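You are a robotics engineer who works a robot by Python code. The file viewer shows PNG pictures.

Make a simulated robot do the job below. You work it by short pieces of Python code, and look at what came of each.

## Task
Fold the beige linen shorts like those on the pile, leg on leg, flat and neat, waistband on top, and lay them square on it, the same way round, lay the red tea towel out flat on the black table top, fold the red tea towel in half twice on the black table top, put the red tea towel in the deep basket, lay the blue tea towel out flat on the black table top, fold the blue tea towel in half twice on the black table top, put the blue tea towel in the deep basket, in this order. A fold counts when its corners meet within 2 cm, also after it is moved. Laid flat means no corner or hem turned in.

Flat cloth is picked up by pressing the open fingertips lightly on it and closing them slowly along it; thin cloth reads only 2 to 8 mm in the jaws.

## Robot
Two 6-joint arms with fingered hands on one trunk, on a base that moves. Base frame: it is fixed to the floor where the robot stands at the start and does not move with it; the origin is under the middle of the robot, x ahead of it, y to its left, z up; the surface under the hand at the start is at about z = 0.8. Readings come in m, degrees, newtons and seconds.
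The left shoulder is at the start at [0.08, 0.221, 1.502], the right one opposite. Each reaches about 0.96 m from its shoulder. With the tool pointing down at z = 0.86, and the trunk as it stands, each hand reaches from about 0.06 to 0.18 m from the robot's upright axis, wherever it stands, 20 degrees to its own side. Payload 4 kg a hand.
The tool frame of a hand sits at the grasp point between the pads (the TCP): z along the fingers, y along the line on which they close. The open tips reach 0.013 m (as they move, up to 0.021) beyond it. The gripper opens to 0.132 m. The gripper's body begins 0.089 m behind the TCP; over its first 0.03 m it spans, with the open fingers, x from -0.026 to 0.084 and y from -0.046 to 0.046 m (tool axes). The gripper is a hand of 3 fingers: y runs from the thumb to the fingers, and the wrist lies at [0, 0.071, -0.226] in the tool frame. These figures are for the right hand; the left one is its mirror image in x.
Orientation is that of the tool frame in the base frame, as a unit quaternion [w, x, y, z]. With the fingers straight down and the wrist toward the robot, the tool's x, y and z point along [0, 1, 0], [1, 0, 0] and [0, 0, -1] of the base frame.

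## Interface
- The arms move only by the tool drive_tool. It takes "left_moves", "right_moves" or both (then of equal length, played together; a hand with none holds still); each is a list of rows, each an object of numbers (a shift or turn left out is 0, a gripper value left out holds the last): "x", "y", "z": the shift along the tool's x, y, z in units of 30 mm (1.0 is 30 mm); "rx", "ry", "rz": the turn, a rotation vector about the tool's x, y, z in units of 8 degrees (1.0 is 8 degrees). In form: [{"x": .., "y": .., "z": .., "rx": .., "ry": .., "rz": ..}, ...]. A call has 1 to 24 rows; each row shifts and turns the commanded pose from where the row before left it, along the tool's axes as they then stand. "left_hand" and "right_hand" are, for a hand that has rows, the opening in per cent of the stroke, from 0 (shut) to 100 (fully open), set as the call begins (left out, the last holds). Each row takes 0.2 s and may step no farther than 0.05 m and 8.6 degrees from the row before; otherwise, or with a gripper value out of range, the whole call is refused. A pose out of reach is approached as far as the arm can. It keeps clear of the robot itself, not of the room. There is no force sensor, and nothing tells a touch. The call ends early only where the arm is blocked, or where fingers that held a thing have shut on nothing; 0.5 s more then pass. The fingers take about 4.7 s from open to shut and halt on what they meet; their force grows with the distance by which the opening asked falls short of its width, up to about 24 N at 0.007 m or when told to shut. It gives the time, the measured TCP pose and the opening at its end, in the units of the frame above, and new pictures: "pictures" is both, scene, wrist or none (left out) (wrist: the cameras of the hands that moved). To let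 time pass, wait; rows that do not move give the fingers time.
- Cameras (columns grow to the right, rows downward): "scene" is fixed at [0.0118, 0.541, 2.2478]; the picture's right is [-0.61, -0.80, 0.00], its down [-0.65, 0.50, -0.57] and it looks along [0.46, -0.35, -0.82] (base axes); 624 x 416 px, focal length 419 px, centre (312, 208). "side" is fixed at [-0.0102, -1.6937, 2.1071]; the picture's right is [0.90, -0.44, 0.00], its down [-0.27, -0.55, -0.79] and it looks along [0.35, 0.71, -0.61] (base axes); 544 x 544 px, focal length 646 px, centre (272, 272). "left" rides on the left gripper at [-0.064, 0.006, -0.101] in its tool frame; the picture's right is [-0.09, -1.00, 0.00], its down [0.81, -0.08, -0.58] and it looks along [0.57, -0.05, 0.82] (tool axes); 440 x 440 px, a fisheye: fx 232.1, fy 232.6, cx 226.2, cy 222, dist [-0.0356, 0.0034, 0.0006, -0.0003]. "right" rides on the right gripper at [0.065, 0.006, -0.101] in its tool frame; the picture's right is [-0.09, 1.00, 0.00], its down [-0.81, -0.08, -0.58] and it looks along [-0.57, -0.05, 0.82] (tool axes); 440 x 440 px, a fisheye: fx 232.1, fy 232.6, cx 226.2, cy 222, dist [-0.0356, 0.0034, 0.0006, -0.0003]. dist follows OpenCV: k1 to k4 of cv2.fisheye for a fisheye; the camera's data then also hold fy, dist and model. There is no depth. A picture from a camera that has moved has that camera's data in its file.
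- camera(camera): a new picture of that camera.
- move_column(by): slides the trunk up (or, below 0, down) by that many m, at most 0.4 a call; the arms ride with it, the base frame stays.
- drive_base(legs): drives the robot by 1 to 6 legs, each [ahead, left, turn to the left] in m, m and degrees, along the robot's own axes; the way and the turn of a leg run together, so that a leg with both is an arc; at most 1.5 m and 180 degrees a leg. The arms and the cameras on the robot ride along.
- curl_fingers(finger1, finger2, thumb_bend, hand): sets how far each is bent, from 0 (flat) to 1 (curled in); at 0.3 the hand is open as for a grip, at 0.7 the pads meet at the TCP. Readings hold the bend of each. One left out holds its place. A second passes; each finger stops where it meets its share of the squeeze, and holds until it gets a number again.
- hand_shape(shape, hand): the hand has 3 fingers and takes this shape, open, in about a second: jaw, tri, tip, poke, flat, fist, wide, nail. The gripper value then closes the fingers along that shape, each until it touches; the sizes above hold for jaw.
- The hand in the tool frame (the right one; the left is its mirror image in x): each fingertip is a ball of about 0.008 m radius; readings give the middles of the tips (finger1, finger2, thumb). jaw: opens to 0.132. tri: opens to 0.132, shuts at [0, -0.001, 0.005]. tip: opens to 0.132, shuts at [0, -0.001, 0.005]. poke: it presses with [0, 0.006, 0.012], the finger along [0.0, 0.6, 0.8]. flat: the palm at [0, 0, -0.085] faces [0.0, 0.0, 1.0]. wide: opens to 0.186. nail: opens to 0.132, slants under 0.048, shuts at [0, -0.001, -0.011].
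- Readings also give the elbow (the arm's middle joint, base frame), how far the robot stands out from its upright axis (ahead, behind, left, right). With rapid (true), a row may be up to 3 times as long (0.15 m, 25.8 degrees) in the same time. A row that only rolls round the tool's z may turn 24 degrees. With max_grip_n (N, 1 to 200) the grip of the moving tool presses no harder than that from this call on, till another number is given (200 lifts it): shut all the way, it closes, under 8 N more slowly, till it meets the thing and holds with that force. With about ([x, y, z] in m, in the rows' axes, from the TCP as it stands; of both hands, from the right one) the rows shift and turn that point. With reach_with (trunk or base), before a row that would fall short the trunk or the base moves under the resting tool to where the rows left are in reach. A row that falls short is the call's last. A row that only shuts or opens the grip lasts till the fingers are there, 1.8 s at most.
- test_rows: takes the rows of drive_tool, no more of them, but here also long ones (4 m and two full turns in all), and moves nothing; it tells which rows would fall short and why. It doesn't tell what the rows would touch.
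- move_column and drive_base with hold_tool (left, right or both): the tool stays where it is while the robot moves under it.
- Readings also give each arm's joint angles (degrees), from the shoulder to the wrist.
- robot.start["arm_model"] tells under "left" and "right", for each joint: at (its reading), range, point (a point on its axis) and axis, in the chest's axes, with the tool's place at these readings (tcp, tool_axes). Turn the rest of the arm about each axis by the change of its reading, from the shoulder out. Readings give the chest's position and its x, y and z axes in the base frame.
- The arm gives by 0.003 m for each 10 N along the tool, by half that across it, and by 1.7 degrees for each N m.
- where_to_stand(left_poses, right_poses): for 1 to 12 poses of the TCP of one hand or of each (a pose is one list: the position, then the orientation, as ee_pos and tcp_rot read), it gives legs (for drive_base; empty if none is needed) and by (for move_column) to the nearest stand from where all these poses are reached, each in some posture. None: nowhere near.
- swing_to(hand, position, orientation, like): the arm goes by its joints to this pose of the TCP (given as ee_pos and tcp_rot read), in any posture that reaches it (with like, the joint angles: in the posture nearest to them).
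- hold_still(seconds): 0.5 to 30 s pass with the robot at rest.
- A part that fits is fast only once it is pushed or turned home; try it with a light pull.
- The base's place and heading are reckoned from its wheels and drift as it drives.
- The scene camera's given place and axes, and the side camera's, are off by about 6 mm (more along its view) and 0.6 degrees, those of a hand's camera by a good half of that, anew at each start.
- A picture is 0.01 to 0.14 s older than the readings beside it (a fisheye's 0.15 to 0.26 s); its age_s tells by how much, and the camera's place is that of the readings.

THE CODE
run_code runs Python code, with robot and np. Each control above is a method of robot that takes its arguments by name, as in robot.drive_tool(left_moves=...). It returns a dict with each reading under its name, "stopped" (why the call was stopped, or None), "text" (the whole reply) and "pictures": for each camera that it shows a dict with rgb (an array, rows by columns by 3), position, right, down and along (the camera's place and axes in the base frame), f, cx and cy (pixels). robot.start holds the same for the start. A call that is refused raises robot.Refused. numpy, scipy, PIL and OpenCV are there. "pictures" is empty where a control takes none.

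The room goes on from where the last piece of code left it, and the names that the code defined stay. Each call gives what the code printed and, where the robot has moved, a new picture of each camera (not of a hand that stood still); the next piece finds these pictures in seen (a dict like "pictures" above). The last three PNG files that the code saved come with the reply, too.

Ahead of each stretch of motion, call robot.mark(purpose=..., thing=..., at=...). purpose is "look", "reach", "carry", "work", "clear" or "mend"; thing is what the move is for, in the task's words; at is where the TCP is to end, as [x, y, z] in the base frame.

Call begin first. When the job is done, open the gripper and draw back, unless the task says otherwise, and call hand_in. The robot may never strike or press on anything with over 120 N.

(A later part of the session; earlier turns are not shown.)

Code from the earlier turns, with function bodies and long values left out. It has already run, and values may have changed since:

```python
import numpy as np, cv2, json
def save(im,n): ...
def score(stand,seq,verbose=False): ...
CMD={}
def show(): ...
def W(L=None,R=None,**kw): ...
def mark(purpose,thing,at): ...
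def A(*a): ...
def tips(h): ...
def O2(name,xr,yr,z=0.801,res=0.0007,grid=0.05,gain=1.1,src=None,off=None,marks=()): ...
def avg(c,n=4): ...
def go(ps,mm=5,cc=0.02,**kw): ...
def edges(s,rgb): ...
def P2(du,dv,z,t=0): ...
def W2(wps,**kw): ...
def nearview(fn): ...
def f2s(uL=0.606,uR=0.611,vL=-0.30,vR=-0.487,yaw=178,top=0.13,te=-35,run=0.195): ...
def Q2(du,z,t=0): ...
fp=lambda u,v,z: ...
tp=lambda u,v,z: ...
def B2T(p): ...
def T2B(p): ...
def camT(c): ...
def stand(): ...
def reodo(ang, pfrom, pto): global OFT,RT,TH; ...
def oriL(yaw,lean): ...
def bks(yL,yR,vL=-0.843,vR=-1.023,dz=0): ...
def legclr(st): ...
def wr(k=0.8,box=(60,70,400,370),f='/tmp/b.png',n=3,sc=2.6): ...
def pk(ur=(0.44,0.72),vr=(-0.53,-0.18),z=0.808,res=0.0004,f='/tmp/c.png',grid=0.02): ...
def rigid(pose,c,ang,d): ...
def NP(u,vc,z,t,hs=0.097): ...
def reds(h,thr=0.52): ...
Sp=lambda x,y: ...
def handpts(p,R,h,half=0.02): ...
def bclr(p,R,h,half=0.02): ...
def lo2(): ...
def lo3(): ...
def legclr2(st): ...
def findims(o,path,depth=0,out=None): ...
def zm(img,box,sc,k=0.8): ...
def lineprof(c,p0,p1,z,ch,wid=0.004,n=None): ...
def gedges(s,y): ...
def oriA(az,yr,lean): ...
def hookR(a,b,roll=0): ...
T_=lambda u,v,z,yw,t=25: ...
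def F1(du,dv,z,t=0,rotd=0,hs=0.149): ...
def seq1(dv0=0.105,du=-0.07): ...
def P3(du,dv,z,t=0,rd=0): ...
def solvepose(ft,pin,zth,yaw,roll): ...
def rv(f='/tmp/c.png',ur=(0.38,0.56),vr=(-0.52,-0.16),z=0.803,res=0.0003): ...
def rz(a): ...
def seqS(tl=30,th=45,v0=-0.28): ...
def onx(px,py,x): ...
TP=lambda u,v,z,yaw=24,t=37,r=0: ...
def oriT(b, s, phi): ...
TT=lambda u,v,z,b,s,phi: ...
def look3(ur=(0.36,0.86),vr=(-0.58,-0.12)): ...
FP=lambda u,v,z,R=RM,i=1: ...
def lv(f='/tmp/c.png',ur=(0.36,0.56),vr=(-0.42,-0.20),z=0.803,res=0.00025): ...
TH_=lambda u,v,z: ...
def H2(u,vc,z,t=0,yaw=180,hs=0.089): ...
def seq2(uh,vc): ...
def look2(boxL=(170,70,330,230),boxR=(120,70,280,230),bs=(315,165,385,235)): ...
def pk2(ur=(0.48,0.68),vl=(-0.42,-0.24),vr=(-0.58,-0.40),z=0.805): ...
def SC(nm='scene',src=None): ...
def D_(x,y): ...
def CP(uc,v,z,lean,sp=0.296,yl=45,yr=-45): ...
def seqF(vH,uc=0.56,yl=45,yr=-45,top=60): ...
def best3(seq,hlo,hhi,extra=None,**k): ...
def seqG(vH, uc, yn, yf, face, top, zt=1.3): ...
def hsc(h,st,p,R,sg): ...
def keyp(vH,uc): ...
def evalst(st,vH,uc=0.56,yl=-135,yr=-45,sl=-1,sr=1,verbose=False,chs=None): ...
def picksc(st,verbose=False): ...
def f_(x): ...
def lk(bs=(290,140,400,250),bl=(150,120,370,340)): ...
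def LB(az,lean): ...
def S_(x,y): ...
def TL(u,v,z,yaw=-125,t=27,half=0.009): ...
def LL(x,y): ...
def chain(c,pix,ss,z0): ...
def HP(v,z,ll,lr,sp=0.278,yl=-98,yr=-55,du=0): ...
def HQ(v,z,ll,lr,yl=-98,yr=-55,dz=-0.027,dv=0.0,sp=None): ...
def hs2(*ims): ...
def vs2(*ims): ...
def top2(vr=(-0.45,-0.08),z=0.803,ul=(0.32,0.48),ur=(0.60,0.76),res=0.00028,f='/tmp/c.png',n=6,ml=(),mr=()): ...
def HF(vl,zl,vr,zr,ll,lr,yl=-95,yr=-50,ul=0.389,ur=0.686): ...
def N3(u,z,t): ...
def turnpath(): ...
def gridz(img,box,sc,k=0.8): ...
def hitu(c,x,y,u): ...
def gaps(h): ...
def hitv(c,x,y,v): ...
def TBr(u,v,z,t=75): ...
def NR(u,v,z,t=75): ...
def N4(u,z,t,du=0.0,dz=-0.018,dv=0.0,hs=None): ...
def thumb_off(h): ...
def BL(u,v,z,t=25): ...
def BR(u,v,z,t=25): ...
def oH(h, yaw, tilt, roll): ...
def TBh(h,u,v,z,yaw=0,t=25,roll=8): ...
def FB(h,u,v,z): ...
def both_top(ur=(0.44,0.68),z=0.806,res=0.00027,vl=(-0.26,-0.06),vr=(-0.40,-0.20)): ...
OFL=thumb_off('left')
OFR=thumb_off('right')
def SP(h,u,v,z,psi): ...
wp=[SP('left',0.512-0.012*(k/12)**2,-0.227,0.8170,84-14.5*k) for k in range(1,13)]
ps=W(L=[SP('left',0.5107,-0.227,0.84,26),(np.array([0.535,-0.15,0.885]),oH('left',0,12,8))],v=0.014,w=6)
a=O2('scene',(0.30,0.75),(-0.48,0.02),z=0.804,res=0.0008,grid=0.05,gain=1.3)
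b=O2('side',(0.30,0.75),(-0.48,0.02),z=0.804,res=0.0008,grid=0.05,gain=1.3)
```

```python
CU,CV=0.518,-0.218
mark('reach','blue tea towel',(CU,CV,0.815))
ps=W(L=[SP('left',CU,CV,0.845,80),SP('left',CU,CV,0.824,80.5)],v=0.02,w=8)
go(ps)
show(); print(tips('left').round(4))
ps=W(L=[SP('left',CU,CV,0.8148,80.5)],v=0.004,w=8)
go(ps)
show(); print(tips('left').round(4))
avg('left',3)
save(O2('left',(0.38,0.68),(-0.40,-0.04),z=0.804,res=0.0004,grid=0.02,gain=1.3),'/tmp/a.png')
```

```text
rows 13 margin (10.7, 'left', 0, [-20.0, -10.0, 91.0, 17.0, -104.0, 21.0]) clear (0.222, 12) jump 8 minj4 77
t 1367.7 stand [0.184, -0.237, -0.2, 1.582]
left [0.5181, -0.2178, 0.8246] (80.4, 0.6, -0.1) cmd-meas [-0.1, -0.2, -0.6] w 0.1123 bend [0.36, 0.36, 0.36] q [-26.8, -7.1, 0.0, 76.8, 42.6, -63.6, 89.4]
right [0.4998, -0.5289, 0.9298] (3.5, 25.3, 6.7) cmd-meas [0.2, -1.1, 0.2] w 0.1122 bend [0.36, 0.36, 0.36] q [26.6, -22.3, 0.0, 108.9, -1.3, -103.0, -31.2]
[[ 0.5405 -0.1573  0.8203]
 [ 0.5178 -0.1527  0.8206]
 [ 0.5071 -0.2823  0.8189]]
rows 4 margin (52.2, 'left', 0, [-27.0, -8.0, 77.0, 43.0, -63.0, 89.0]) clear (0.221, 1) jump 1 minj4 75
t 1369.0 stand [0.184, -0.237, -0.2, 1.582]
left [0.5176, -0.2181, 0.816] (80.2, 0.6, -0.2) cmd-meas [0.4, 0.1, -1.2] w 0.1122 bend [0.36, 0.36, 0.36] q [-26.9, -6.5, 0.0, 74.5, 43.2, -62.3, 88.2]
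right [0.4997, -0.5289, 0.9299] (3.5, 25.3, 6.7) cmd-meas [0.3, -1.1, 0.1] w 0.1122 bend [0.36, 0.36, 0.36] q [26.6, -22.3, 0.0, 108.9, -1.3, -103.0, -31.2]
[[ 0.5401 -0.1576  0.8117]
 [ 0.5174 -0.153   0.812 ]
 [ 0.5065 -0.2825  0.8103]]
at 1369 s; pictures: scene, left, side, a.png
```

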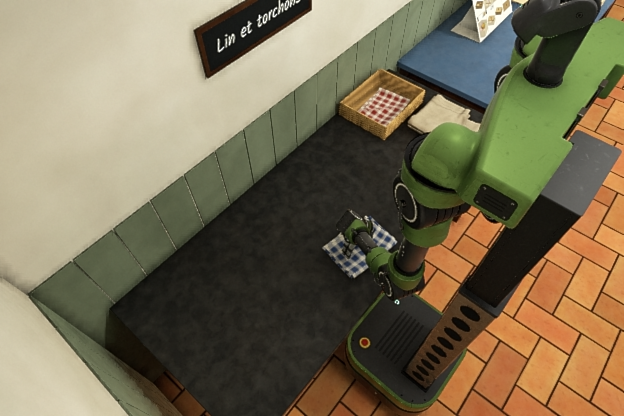

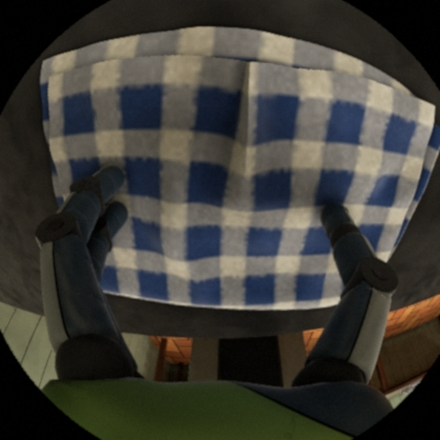

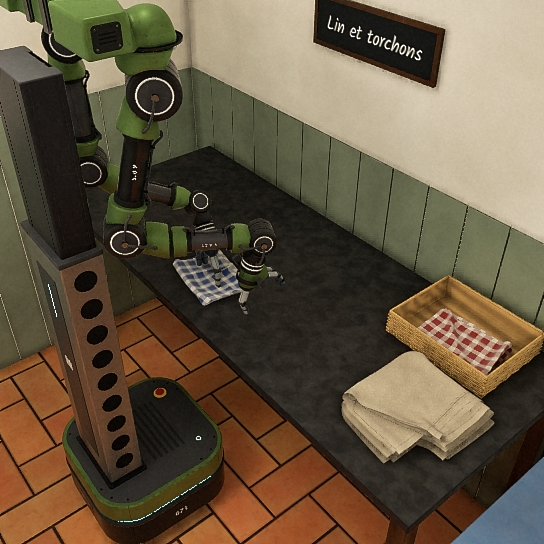

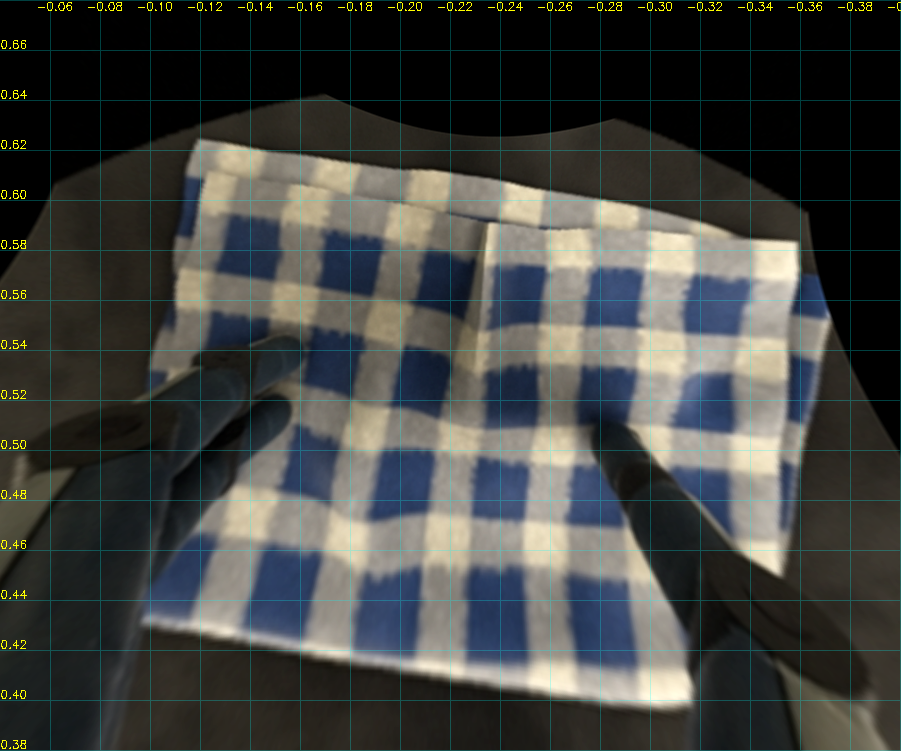

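```python
def SP2(u,v,z,psi,t=-0.15): return (np.array([u,v,z]),oH('left',psi,t,0))
ref=dict(seen['left'])
mark('work','blue tea towel',(CU,CV,0.8134))
ps=W(L=[SP2(CU,CV,0.8134,80.5)],v=0.003,w=8)
go(ps); show(); print(tips('left').round(4))
ps=W(L=[SP2(CU,CV,0.8134,68.5),SP2(CU,CV,0.8134,56.5)],v=0.004,w=3)
go(ps); show(); print(tips('left').round(4))
avg('left',3)
save(cv2.resize(np.hstack([ref['rgb'],seen['left']['rgb']]),None,fx=1.8,fy=1.8,interpolation=cv2.INTER_CUBIC),'/tmp/a.png')
```

```text
rows 1 margin (53.3, 'left', 0, [-26.0, -7.0, 74.0, 44.0, -62.0, 87.0]) clear (0.222, 0) jump 0 minj4 74
t 1369.5 stand [0.184, -0.237, -0.2, 1.582]
left [0.5179, -0.2181, 0.8154] (80.4, 0.0, -0.2) cmd-meas [0.1, 0.1, -2.0] w 0.1122 bend [0.36, 0.36, 0.36] q [-26.5, -6.4, 0.0, 74.2, 43.9, -62.4, 87.3]
right [0.4995, -0.5291, 0.9299] (3.5, 25.3, 6.7) cmd-meas [0.5, -0.9, 0.1] w 0.1122 bend [0.36, 0.36, 0.36] q [26.6, -22.3, 0.0, 108.9, -1.3, -103.0, -31.2]
[[ 0.5403 -0.1576  0.8105]
 [ 0.5175 -0.153   0.8108]
 [ 0.5069 -0.2826  0.8104]]
rows 10 margin (38.1, 'left', 9, [-26.0, -3.0, 70.0, 41.0, -77.0, 69.0]) clear (0.222, 0) jump 2 minj4 70
t 1372.1 stand [0.184, -0.237, -0.2, 1.582]
left [0.5179, -0.2176, 0.8155] (56.8, 0.3, 0.2) cmd-meas [0.1, -0.4, -2.1] w 0.1118 bend [0.36, 0.36, 0.36] q [-26.2, -1.9, 0.0, 69.6, 40.5, -77.5, 70.4]
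right [0.4997, -0.529, 0.9299] (3.5, 25.3, 6.7) cmd-meas [0.3, -1.0, 0.1] w 0.1122 bend [0.36, 0.36, 0.36] q [26.6, -22.3, 0.0, 108.9, -1.3, -103.0, -31.2]
[[ 0.5626 -0.1711  0.8108]
 [ 0.5424 -0.159   0.811 ]
 [ 0.4819 -0.2722  0.8102]]
at 1372 s; pictures: scene, left, side, a.png
```

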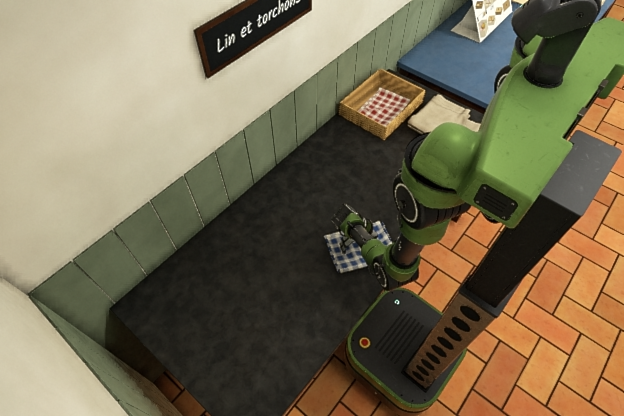

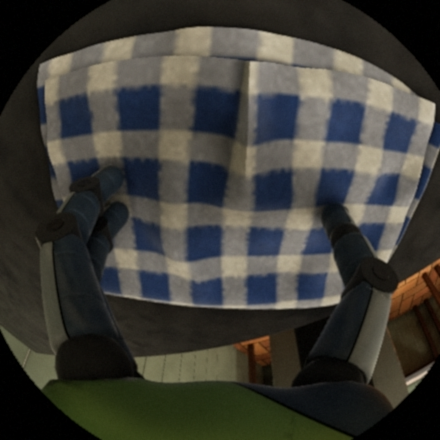

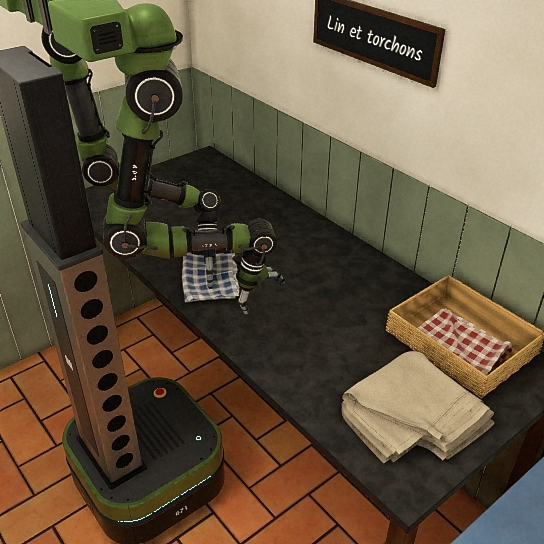

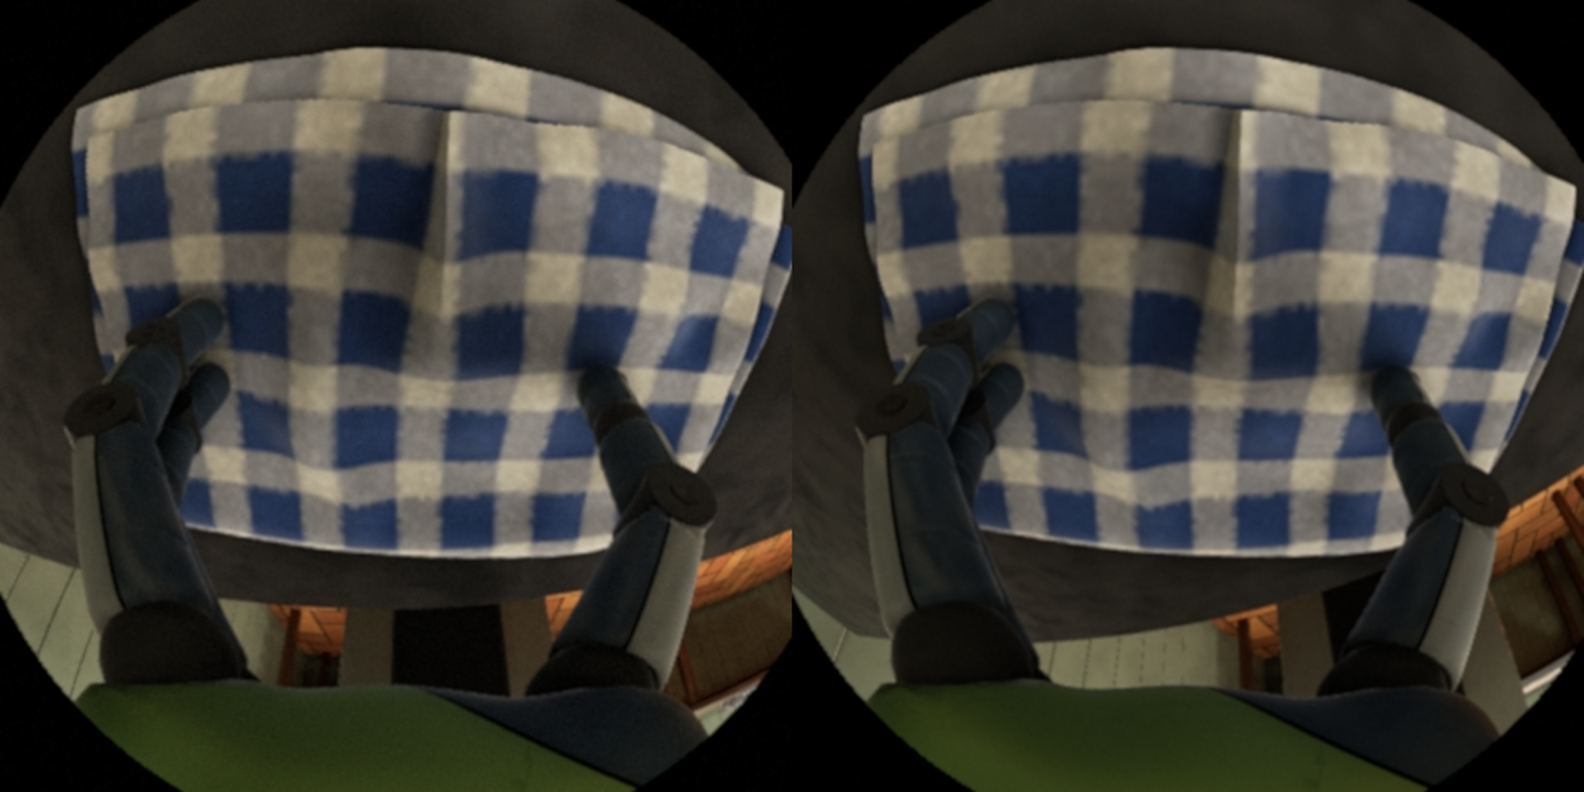

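```python
ps=W(L=[SP2(CU,CV,0.8134,a) for a in (40,20,0,-15)],v=0.004,w=4)
go(ps); show(); print(tips('left').round(4))
avg('left',3)
save(cv2.resize(np.hstack([ref['rgb'],seen['left']['rgb']]),None,fx=1.8,fy=1.8,interpolation=cv2.INTER_CUBIC),'/tmp/a.png')
```

```text
rows 20 margin (12.4, 'left', 19, [-34.0, 8.0, 57.0, 13.0, -103.0, 18.0]) clear (0.223, 0) jump 3 minj4 57
t 1376.7 stand [0.184, -0.237, -0.2, 1.582]
left [0.5189, -0.2189, 0.8155] (-14.4, 0.1, 0.2) cmd-meas [-0.9, 0.9, -2.1] w 0.103 bend [0.39, 0.39, 0.38] q [-34.3, 9.1, 0.0, 56.4, 12.8, -103.2, 18.7]
right [0.4998, -0.5291, 0.9298] (3.5, 25.3, 6.7) cmd-meas [0.2, -0.9, 0.2] w 0.1122 bend [0.36, 0.36, 0.36] q [26.6, -22.3, 0.0, 108.9, -1.3, -103.0, -31.2]
[[ 0.5739 -0.2453  0.8103]
 [ 0.5793 -0.2221  0.8107]
 [ 0.4607 -0.2038  0.8104]]
at 1377 s; pictures: scene, left, side, a.png
```

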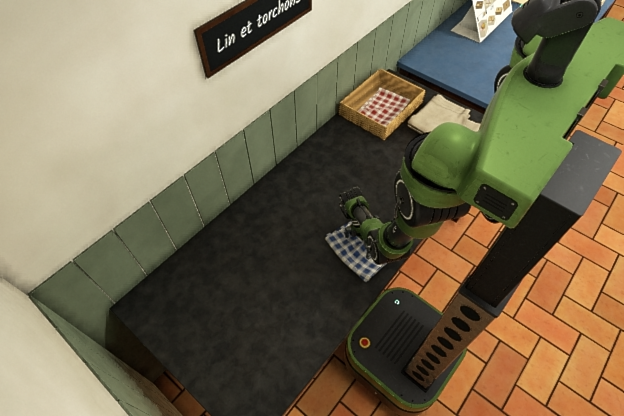

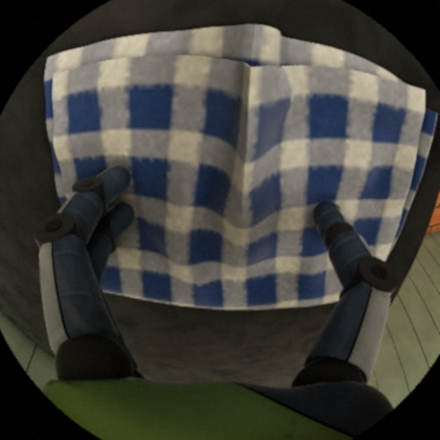

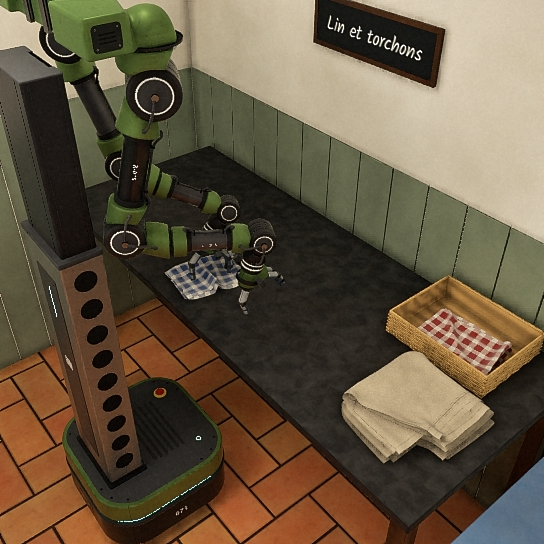

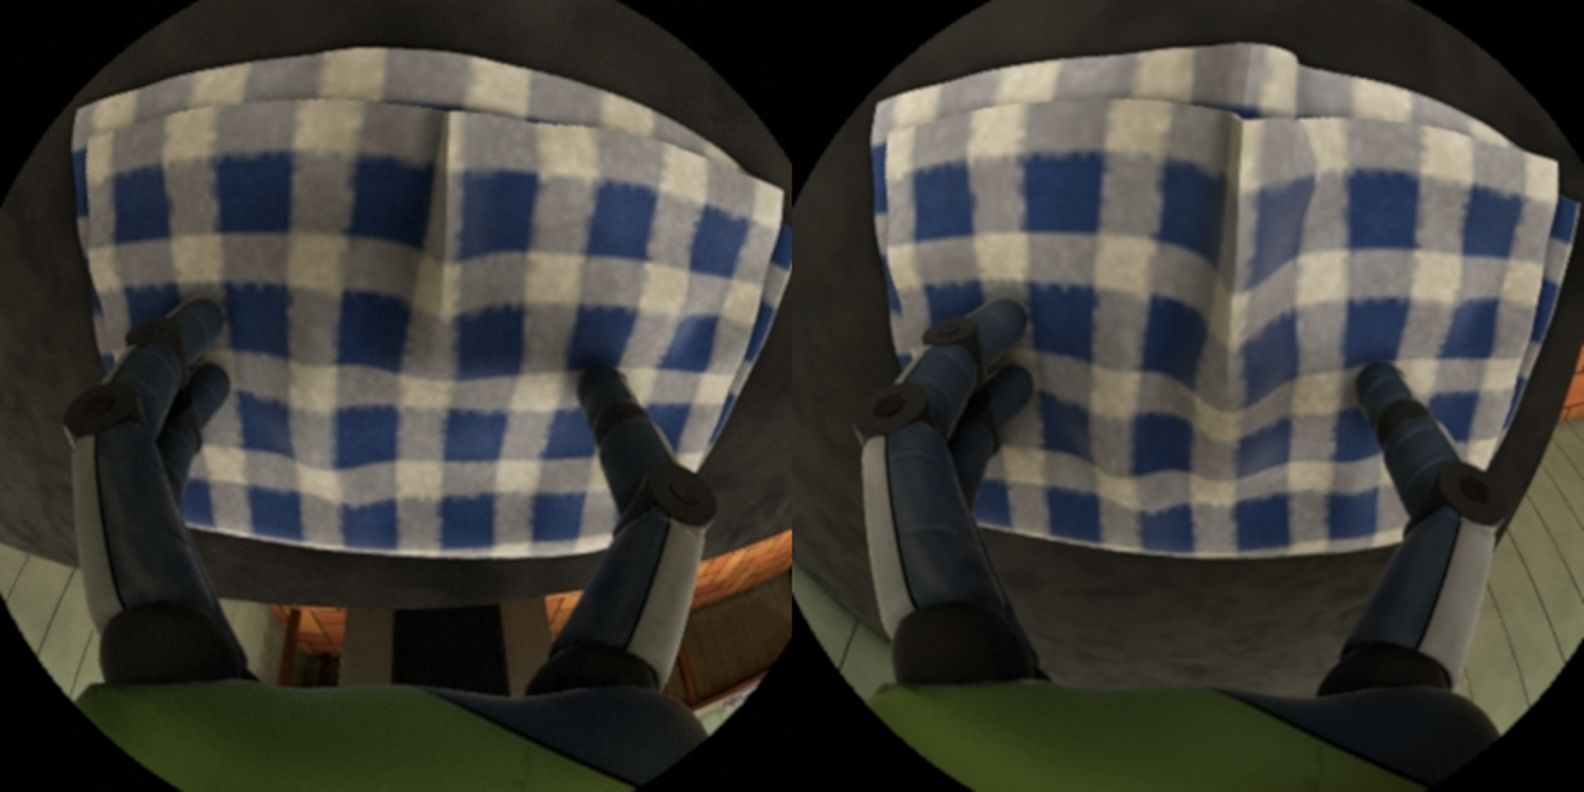

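```python
ps=W(L=[SP2(CU,CV,0.8138,a) for a in (-30,-45,-55)],v=0.004,w=4)
go(ps,lh=88); show(); print(tips('left').round(4))
avg('left',3)
save(cv2.resize(np.hstack([ref['rgb'],seen['left']['rgb']]),None,fx=1.8,fy=1.8,interpolation=cv2.INTER_CUBIC),'/tmp/a.png')
```

```text
rows 12 margin (10.7, 'left', 6, [-39.0, 9.0, 55.0, -0.0, -104.0, -1.0]) clear (0.186, 11) jump 3 minj4 55
t 1379.5 stand [0.184, -0.237, -0.2, 1.582]
left [0.5187, -0.2184, 0.8158] (-54.6, 0.1, 0.1) cmd-meas [-0.7, 0.4, -2.0] w 0.1109 bend [0.36, 0.36, 0.37] q [-41.3, 9.5, 0.0, 56.0, -8.9, -104.3, -12.5]
right [0.4999, -0.5291, 0.9298] (3.5, 25.3, 6.7) cmd-meas [0.1, -0.9, 0.2] w 0.1122 bend [0.36, 0.36, 0.36] q [26.6, -22.3, 0.0, 108.9, -1.3, -103.0, -31.2]
[[ 0.5467 -0.2769  0.8105]
 [ 0.5658 -0.2626  0.8094]
 [ 0.4811 -0.1657  0.8117]]
at 1380 s; pictures: scene, left, side, a.png
```

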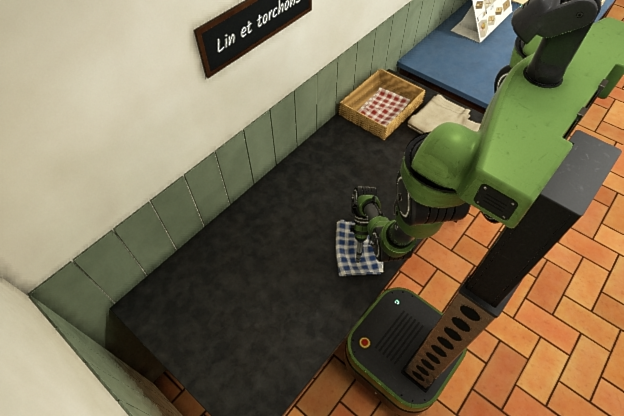

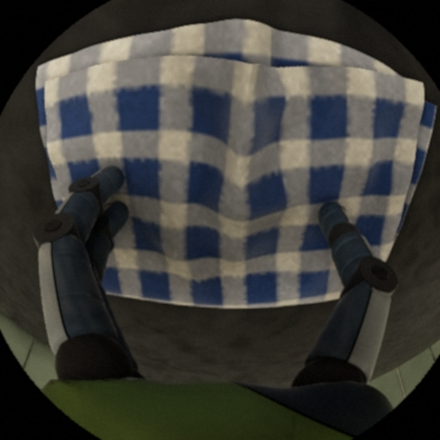

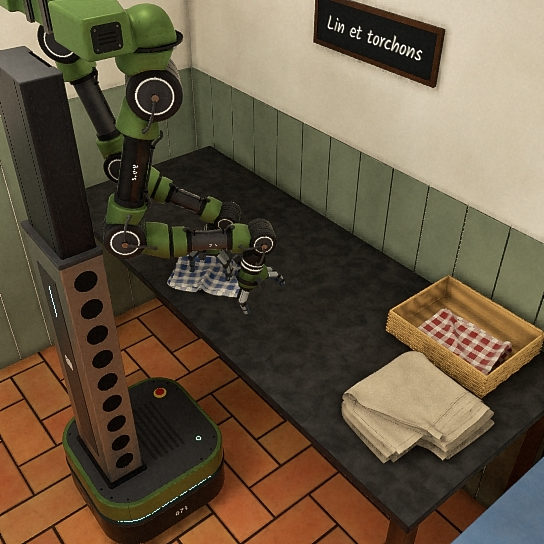

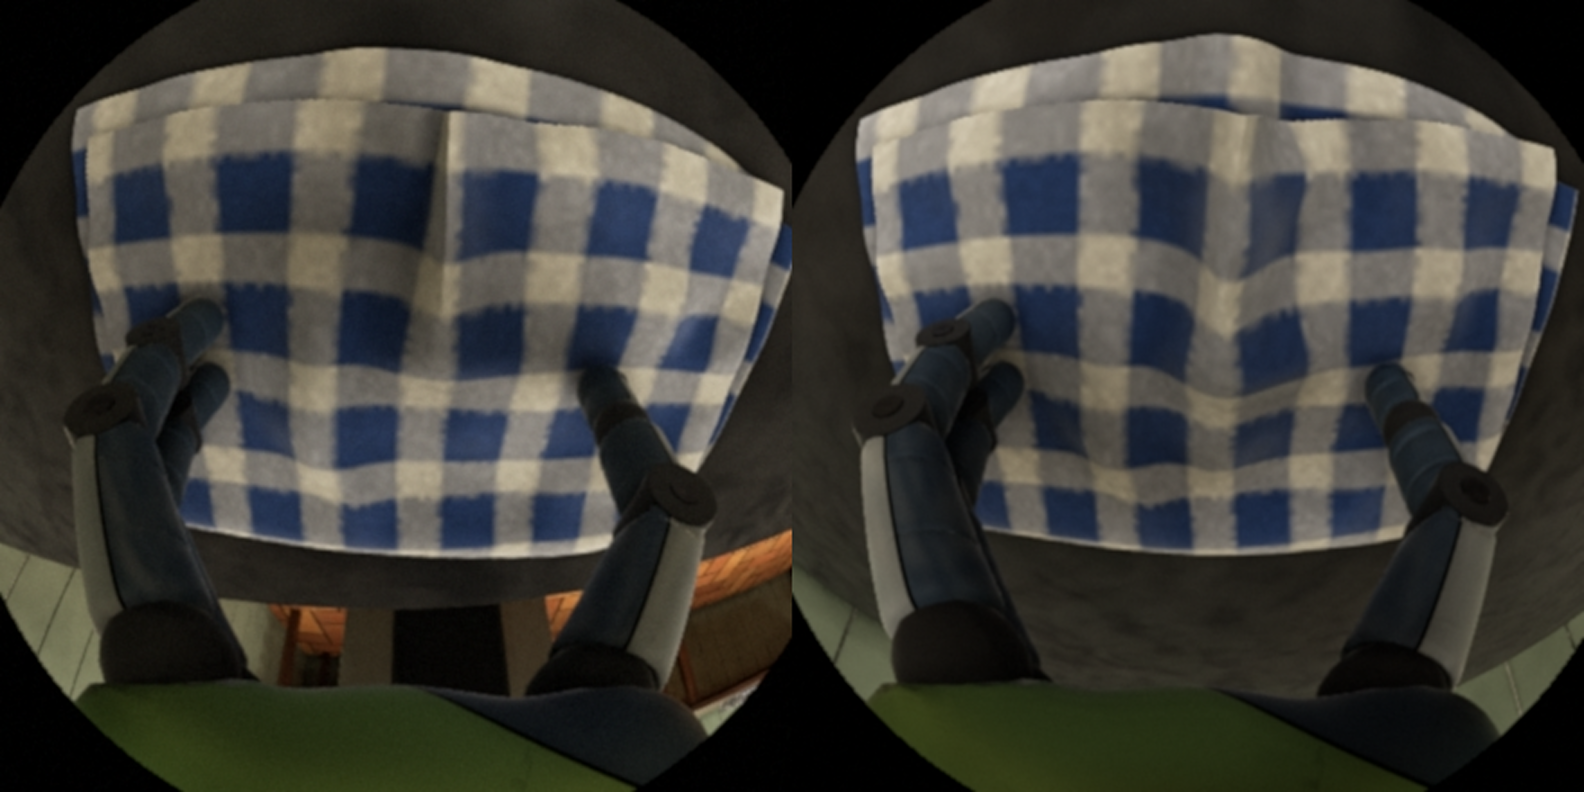

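```python
ps=W(L=[SP2(CU,CV,0.8134,-65,0.2),SP2(CU,CV,0.8132,-78,0.3),SP2(CU,CV,0.8130,-90,0.3)],v=0.004,w=4)
go(ps,lh=93); show(); print(tips('left').round(4))
avg('left',3)
save(cv2.resize(np.hstack([ref['rgb'],seen['left']['rgb']]),None,fx=1.8,fy=1.8,interpolation=cv2.INTER_CUBIC),'/tmp/a.png')
save(O2('left',(0.36,0.66),(-0.40,-0.04),z=0.804,res=0.0004,grid=0.02,gain=1.3),'/tmp/c.png')
```

```text
rows 11 margin (11.6, 'left', 0, [-42.0, 8.0, 56.0, -10.0, -103.0, -14.0]) clear (0.163, 10) jump 3 minj4 56
t 1382.1 stand [0.184, -0.237, -0.2, 1.582]
left [0.5183, -0.2186, 0.8153] (-89.4, 0.1, -0.2) cmd-meas [-0.3, 0.6, -2.3] w 0.1166 bend [0.35, 0.35, 0.34] q [-46.7, 6.0, 0.0, 60.3, -25.9, -97.1, -38.9]
right [0.4997, -0.5293, 0.9299] (3.5, 25.3, 6.7) cmd-meas [0.3, -0.7, 0.1] w 0.1122 bend [0.36, 0.36, 0.36] q [26.6, -22.3, 0.0, 108.9, -1.3, -103.0, -31.2]
[[ 0.5059 -0.2853  0.8104]
 [ 0.5317 -0.2842  0.8102]
 [ 0.5178 -0.1517  0.8101]]
at 1382 s; pictures: scene, left, side, a.png, c.png
```

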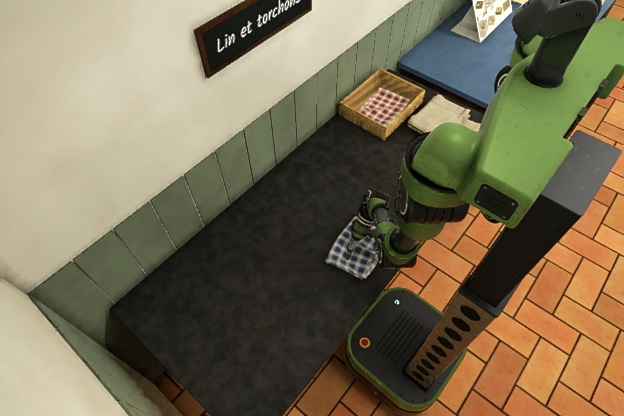

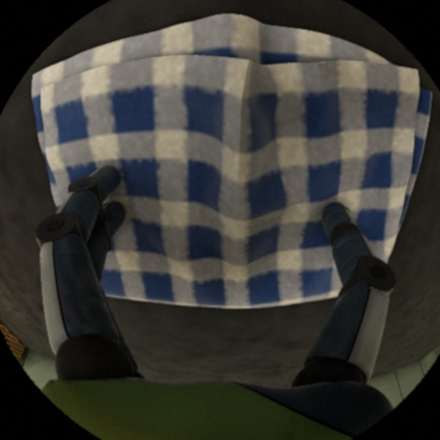

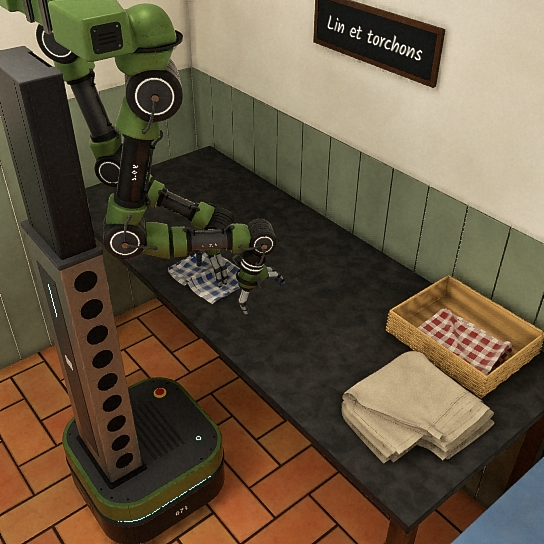

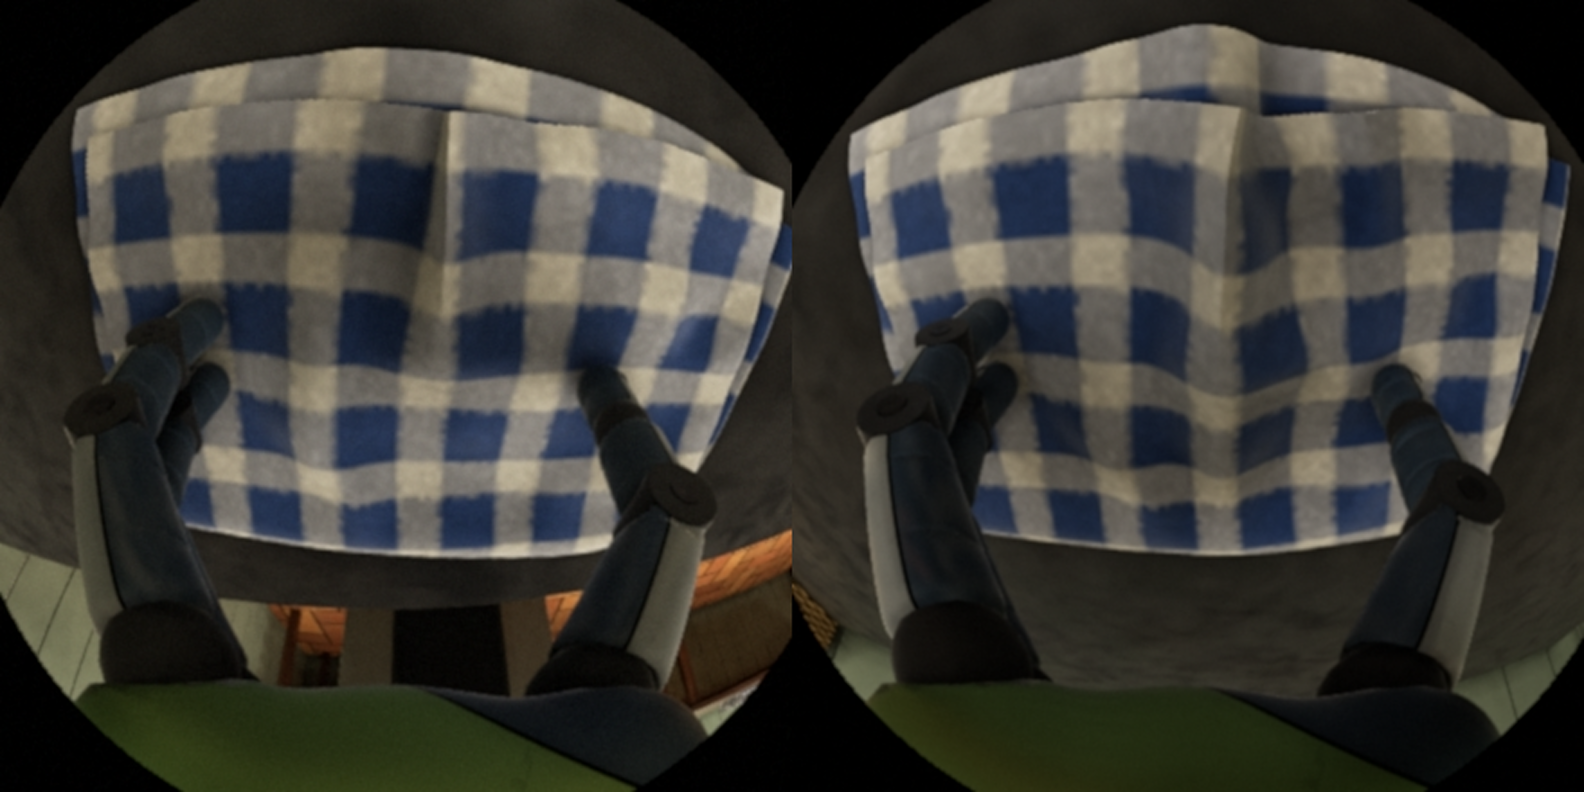

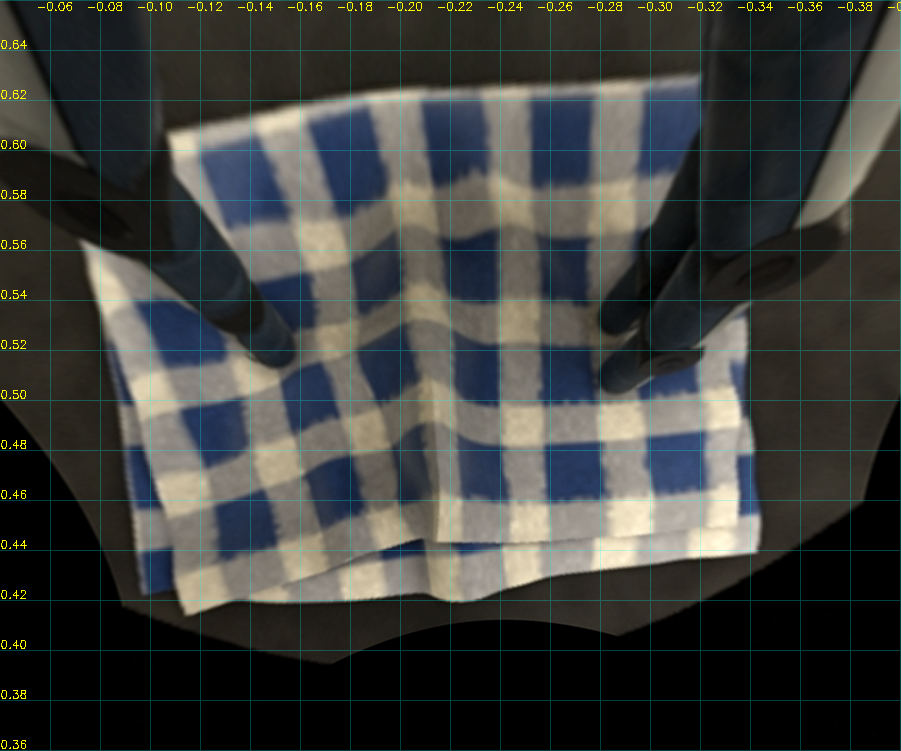

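```python
ps=W(L=[SP2(CU,CV,0.8128,-91,0.6),SP2(CU,CV,0.8128,-94,0.6)],v=0.004,w=0.6)
go(ps,lh=100); show(); print(tips('left').round(4))
avg('left',3)
save(O2('left',(0.36,0.66),(-0.40,-0.04),z=0.804,res=0.0004,grid=0.02,gain=1.3),'/tmp/c.png')
```

```text
rows 9 margin (19.0, 'left', 0, [-47.0, 5.0, 61.0, -26.0, -96.0, -39.0]) clear (0.163, 0) jump 0 minj4 61
t 1384.2 stand [0.184, -0.237, -0.2, 1.582]
left [0.5175, -0.2188, 0.8146] (-93.5, 0.3, -0.1) cmd-meas [0.5, 0.8, -1.8] w 0.1309 bend [0.3, 0.3, 0.3] q [-47.3, 5.3, 0.0, 61.1, -27.6, -95.5, -41.7]
right [0.4996, -0.5293, 0.9299] (3.5, 25.3, 6.7) cmd-meas [0.4, -0.7, 0.1] w 0.1122 bend [0.36, 0.36, 0.36] q [26.6, -22.3, 0.0, 108.9, -1.3, -103.0, -31.2]
[[ 0.5013 -0.2931  0.8104]
 [ 0.5249 -0.2944  0.8109]
 [ 0.5227 -0.1425  0.8097]]
at 1384 s; pictures: scene, left, side, c.png
```

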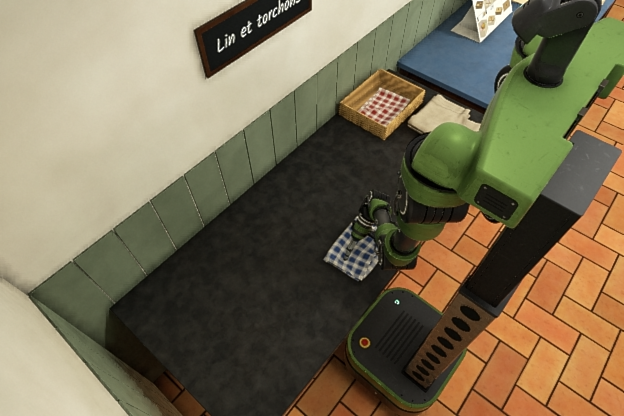

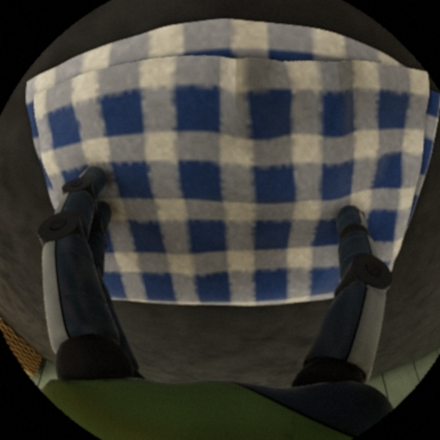

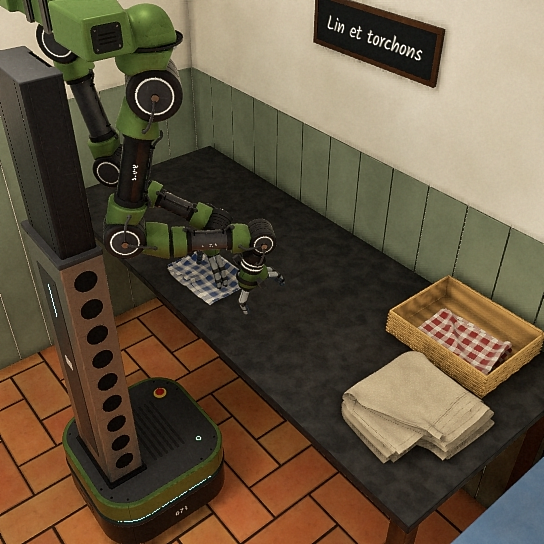

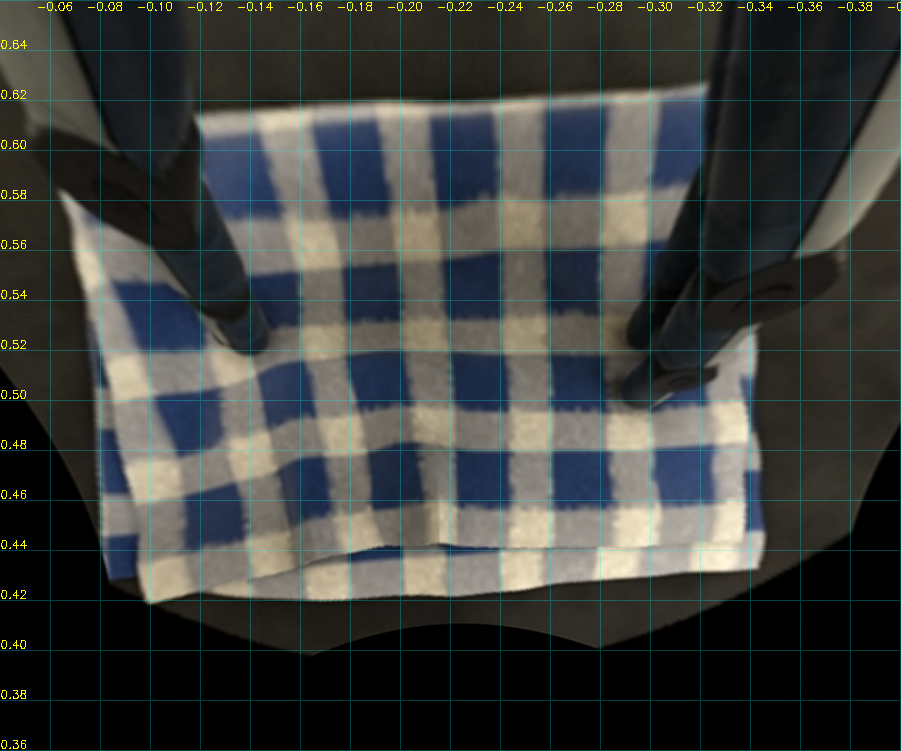

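```python
print(OFL,OFR)
st=stand()
for bu,ch in [(0.184,1.582),(0.12,1.582),(0.05,1.582),(0.05,1.52),(0.0,1.52),(0.0,1.453),(-0.05,1.453),(-0.10,1.453),(-0.15,1.453),(-0.219,1.453)]:
    out=[]
    for t in (20,25,32,40):
        seq=[(TBh('left',u,-0.10,0.81,0,t,8),TBh('right',u,-0.335,0.81,0,t,8)) for u in (0.47,0.43,0.36)]
        out.append((t,round(score((bu,-0.22,0,ch),seq[:2]),1),round(score((bu,-0.22,0,ch),seq),1)))
    print(bu,ch,out)
```

```text
[ 1.39167255e-17 -8.90000000e-03  3.60000000e-03] [ 1.0e-04 -9.2e-03  4.2e-03]
0.184 1.582 [(20, 30.6, 30.6), (25, 36.8, 31.1), (32, 35.6, 29.3), (40, 33.2, 23.6)]
0.12 1.582 [(20, 28.1, 28.1), (25, 33.7, 33.7), (32, 42.4, 34.9), (40, 40.0, 32.7)]
0.05 1.582 [(20, 27.6, 27.6), (25, 32.6, 32.6), (32, 40.4, 40.4), (40, np.float64(45.8), 40.0)]
0.05 1.52 [(20, 16.4, 16.4), (25, 21.6, 21.6), (32, 29.6, 29.6), (40, 39.9, 35.4)]
0.0 1.52 [(20, 16.4, 16.4), (25, 21.5, 21.5), (32, 29.1, 29.1), (40, 38.7, 38.7)]
0.0 1.453 [(20, 5.2, 5.2), (25, 10.3, 10.3), (32, 17.8, 17.8), (40, 27.5, 27.5)]
-0.05 1.453 [(20, 5.7, 5.3), (25, 10.4, 10.4), (32, 17.8, 17.8), (40, 27.2, 27.2)]
-0.1 1.453 [(20, 7.4, 5.3), (25, 11.6, 10.2), (32, 18.3, 17.9), (40, 27.3, 27.3)]
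-0.15 1.453 [(20, 10.6, 6.5), (25, 14.1, 10.9), (32, 20.1, 18.0), (40, 28.3, 27.2)]
-0.219 1.453 [(20, np.float64(-21.9), np.float64(-21.9)), (25, np.float64(-1.9), np.float64(-1.9)), (32, np.float64(13.2), np.float64(13.2)), (40, np.float64(22.8), np.float64(22.8))]
at 1384 s; pictures: none, as the robot has not moved
```

```python
OFR=thumb_off('right'); OFL=OFR*np.array([-1,1,1]); print(OFR)
p,R=CMD['left']
mark('clear','blue tea towel',p+A(0,0,0.025))
go(W(L=[(p+A(0,0,0.006),R),(p+A(0,0,0.025),R)],v=0.008))
Lh=TBh('left',0.420,-0.098,0.835,0,28,8); Rh=TBh('right',0.433,-0.338,0.835,0,28,8)
mark('reach','blue tea towel',Lh[0])
ps=W2([((A(0.51,-0.17,0.872),oH('left',-55,12,3)),(A(0.50,-0.47,0.915),oH('right',0,26,8))),((A(0.49,-0.115,0.875),oH('left',-15,24,7)),(A(0.495,-0.38,0.89),oH('right',0,27,8))),(Lh,Rh)],v=0.025,w=7.5)
go(ps,lh=85); show(); print(tips('left').round(4),tips('right').round(4))
for c in ('scene','side','left','right'): avg(c,4)
both_top(ur=(0.39,0.64),z=0.804,vl=(-0.24,-0.04),vr=(-0.40,-0.20))
a=O2('scene',(0.30,0.75),(-0.48,0.02),z=0.804,res=0.0008,grid=0.05,gain=1.3)
b=O2('side',(0.30,0.75),(-0.48,0.02),z=0.804,res=0.0008,grid=0.05,gain=1.3)
save(hs2(a,b),'/tmp/a.png')
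```

```text
[-2.23543173e-17 -6.61000000e-02  4.30000000e-03]
rows 5 margin (15.8, 'left', 4, [-47.0, 2.0, 69.0, -28.0, -99.0, -44.0]) clear (0.163, 1) jump 2 minj4 63
rows 15 margin (9.2, 'left', 5, [-32.0, -9.0, 88.0, -9.0, -106.0, -25.0]) clear (0.168, 0) jump 6 minj4 71
t 1389.2 stand [0.184, -0.237, -0.2, 1.582]
left [0.4762, -0.0973, 0.8703] (-3.7, 28.6, -6.1) cmd-meas [0.1, -0.1, -0.5] w 0.1114 bend [0.36, 0.36, 0.36] q [-16.8, -27.5, 0.0, 101.4, 9.2, -83.8, 10.6]
right [0.4894, -0.3374, 0.8702] (3.9, 28.2, 6.4) cmd-meas [0.0, -1.2, -0.4] w 0.1122 bend [0.36, 0.36, 0.36] q [-25.2, -23.7, 0.0, 99.1, 10.9, -84.2, 18.7]
[[ 0.5347 -0.1099  0.8974]
 [ 0.5363 -0.0862  0.8949]
 [ 0.4208 -0.0986  0.8353]] [[ 0.5471 -0.325   0.8972]
 [ 0.5495 -0.349   0.8942]
 [ 0.4329 -0.3368  0.8356]]
at 1389 s; pictures: scene, right, left, side, c.png, a.png
```

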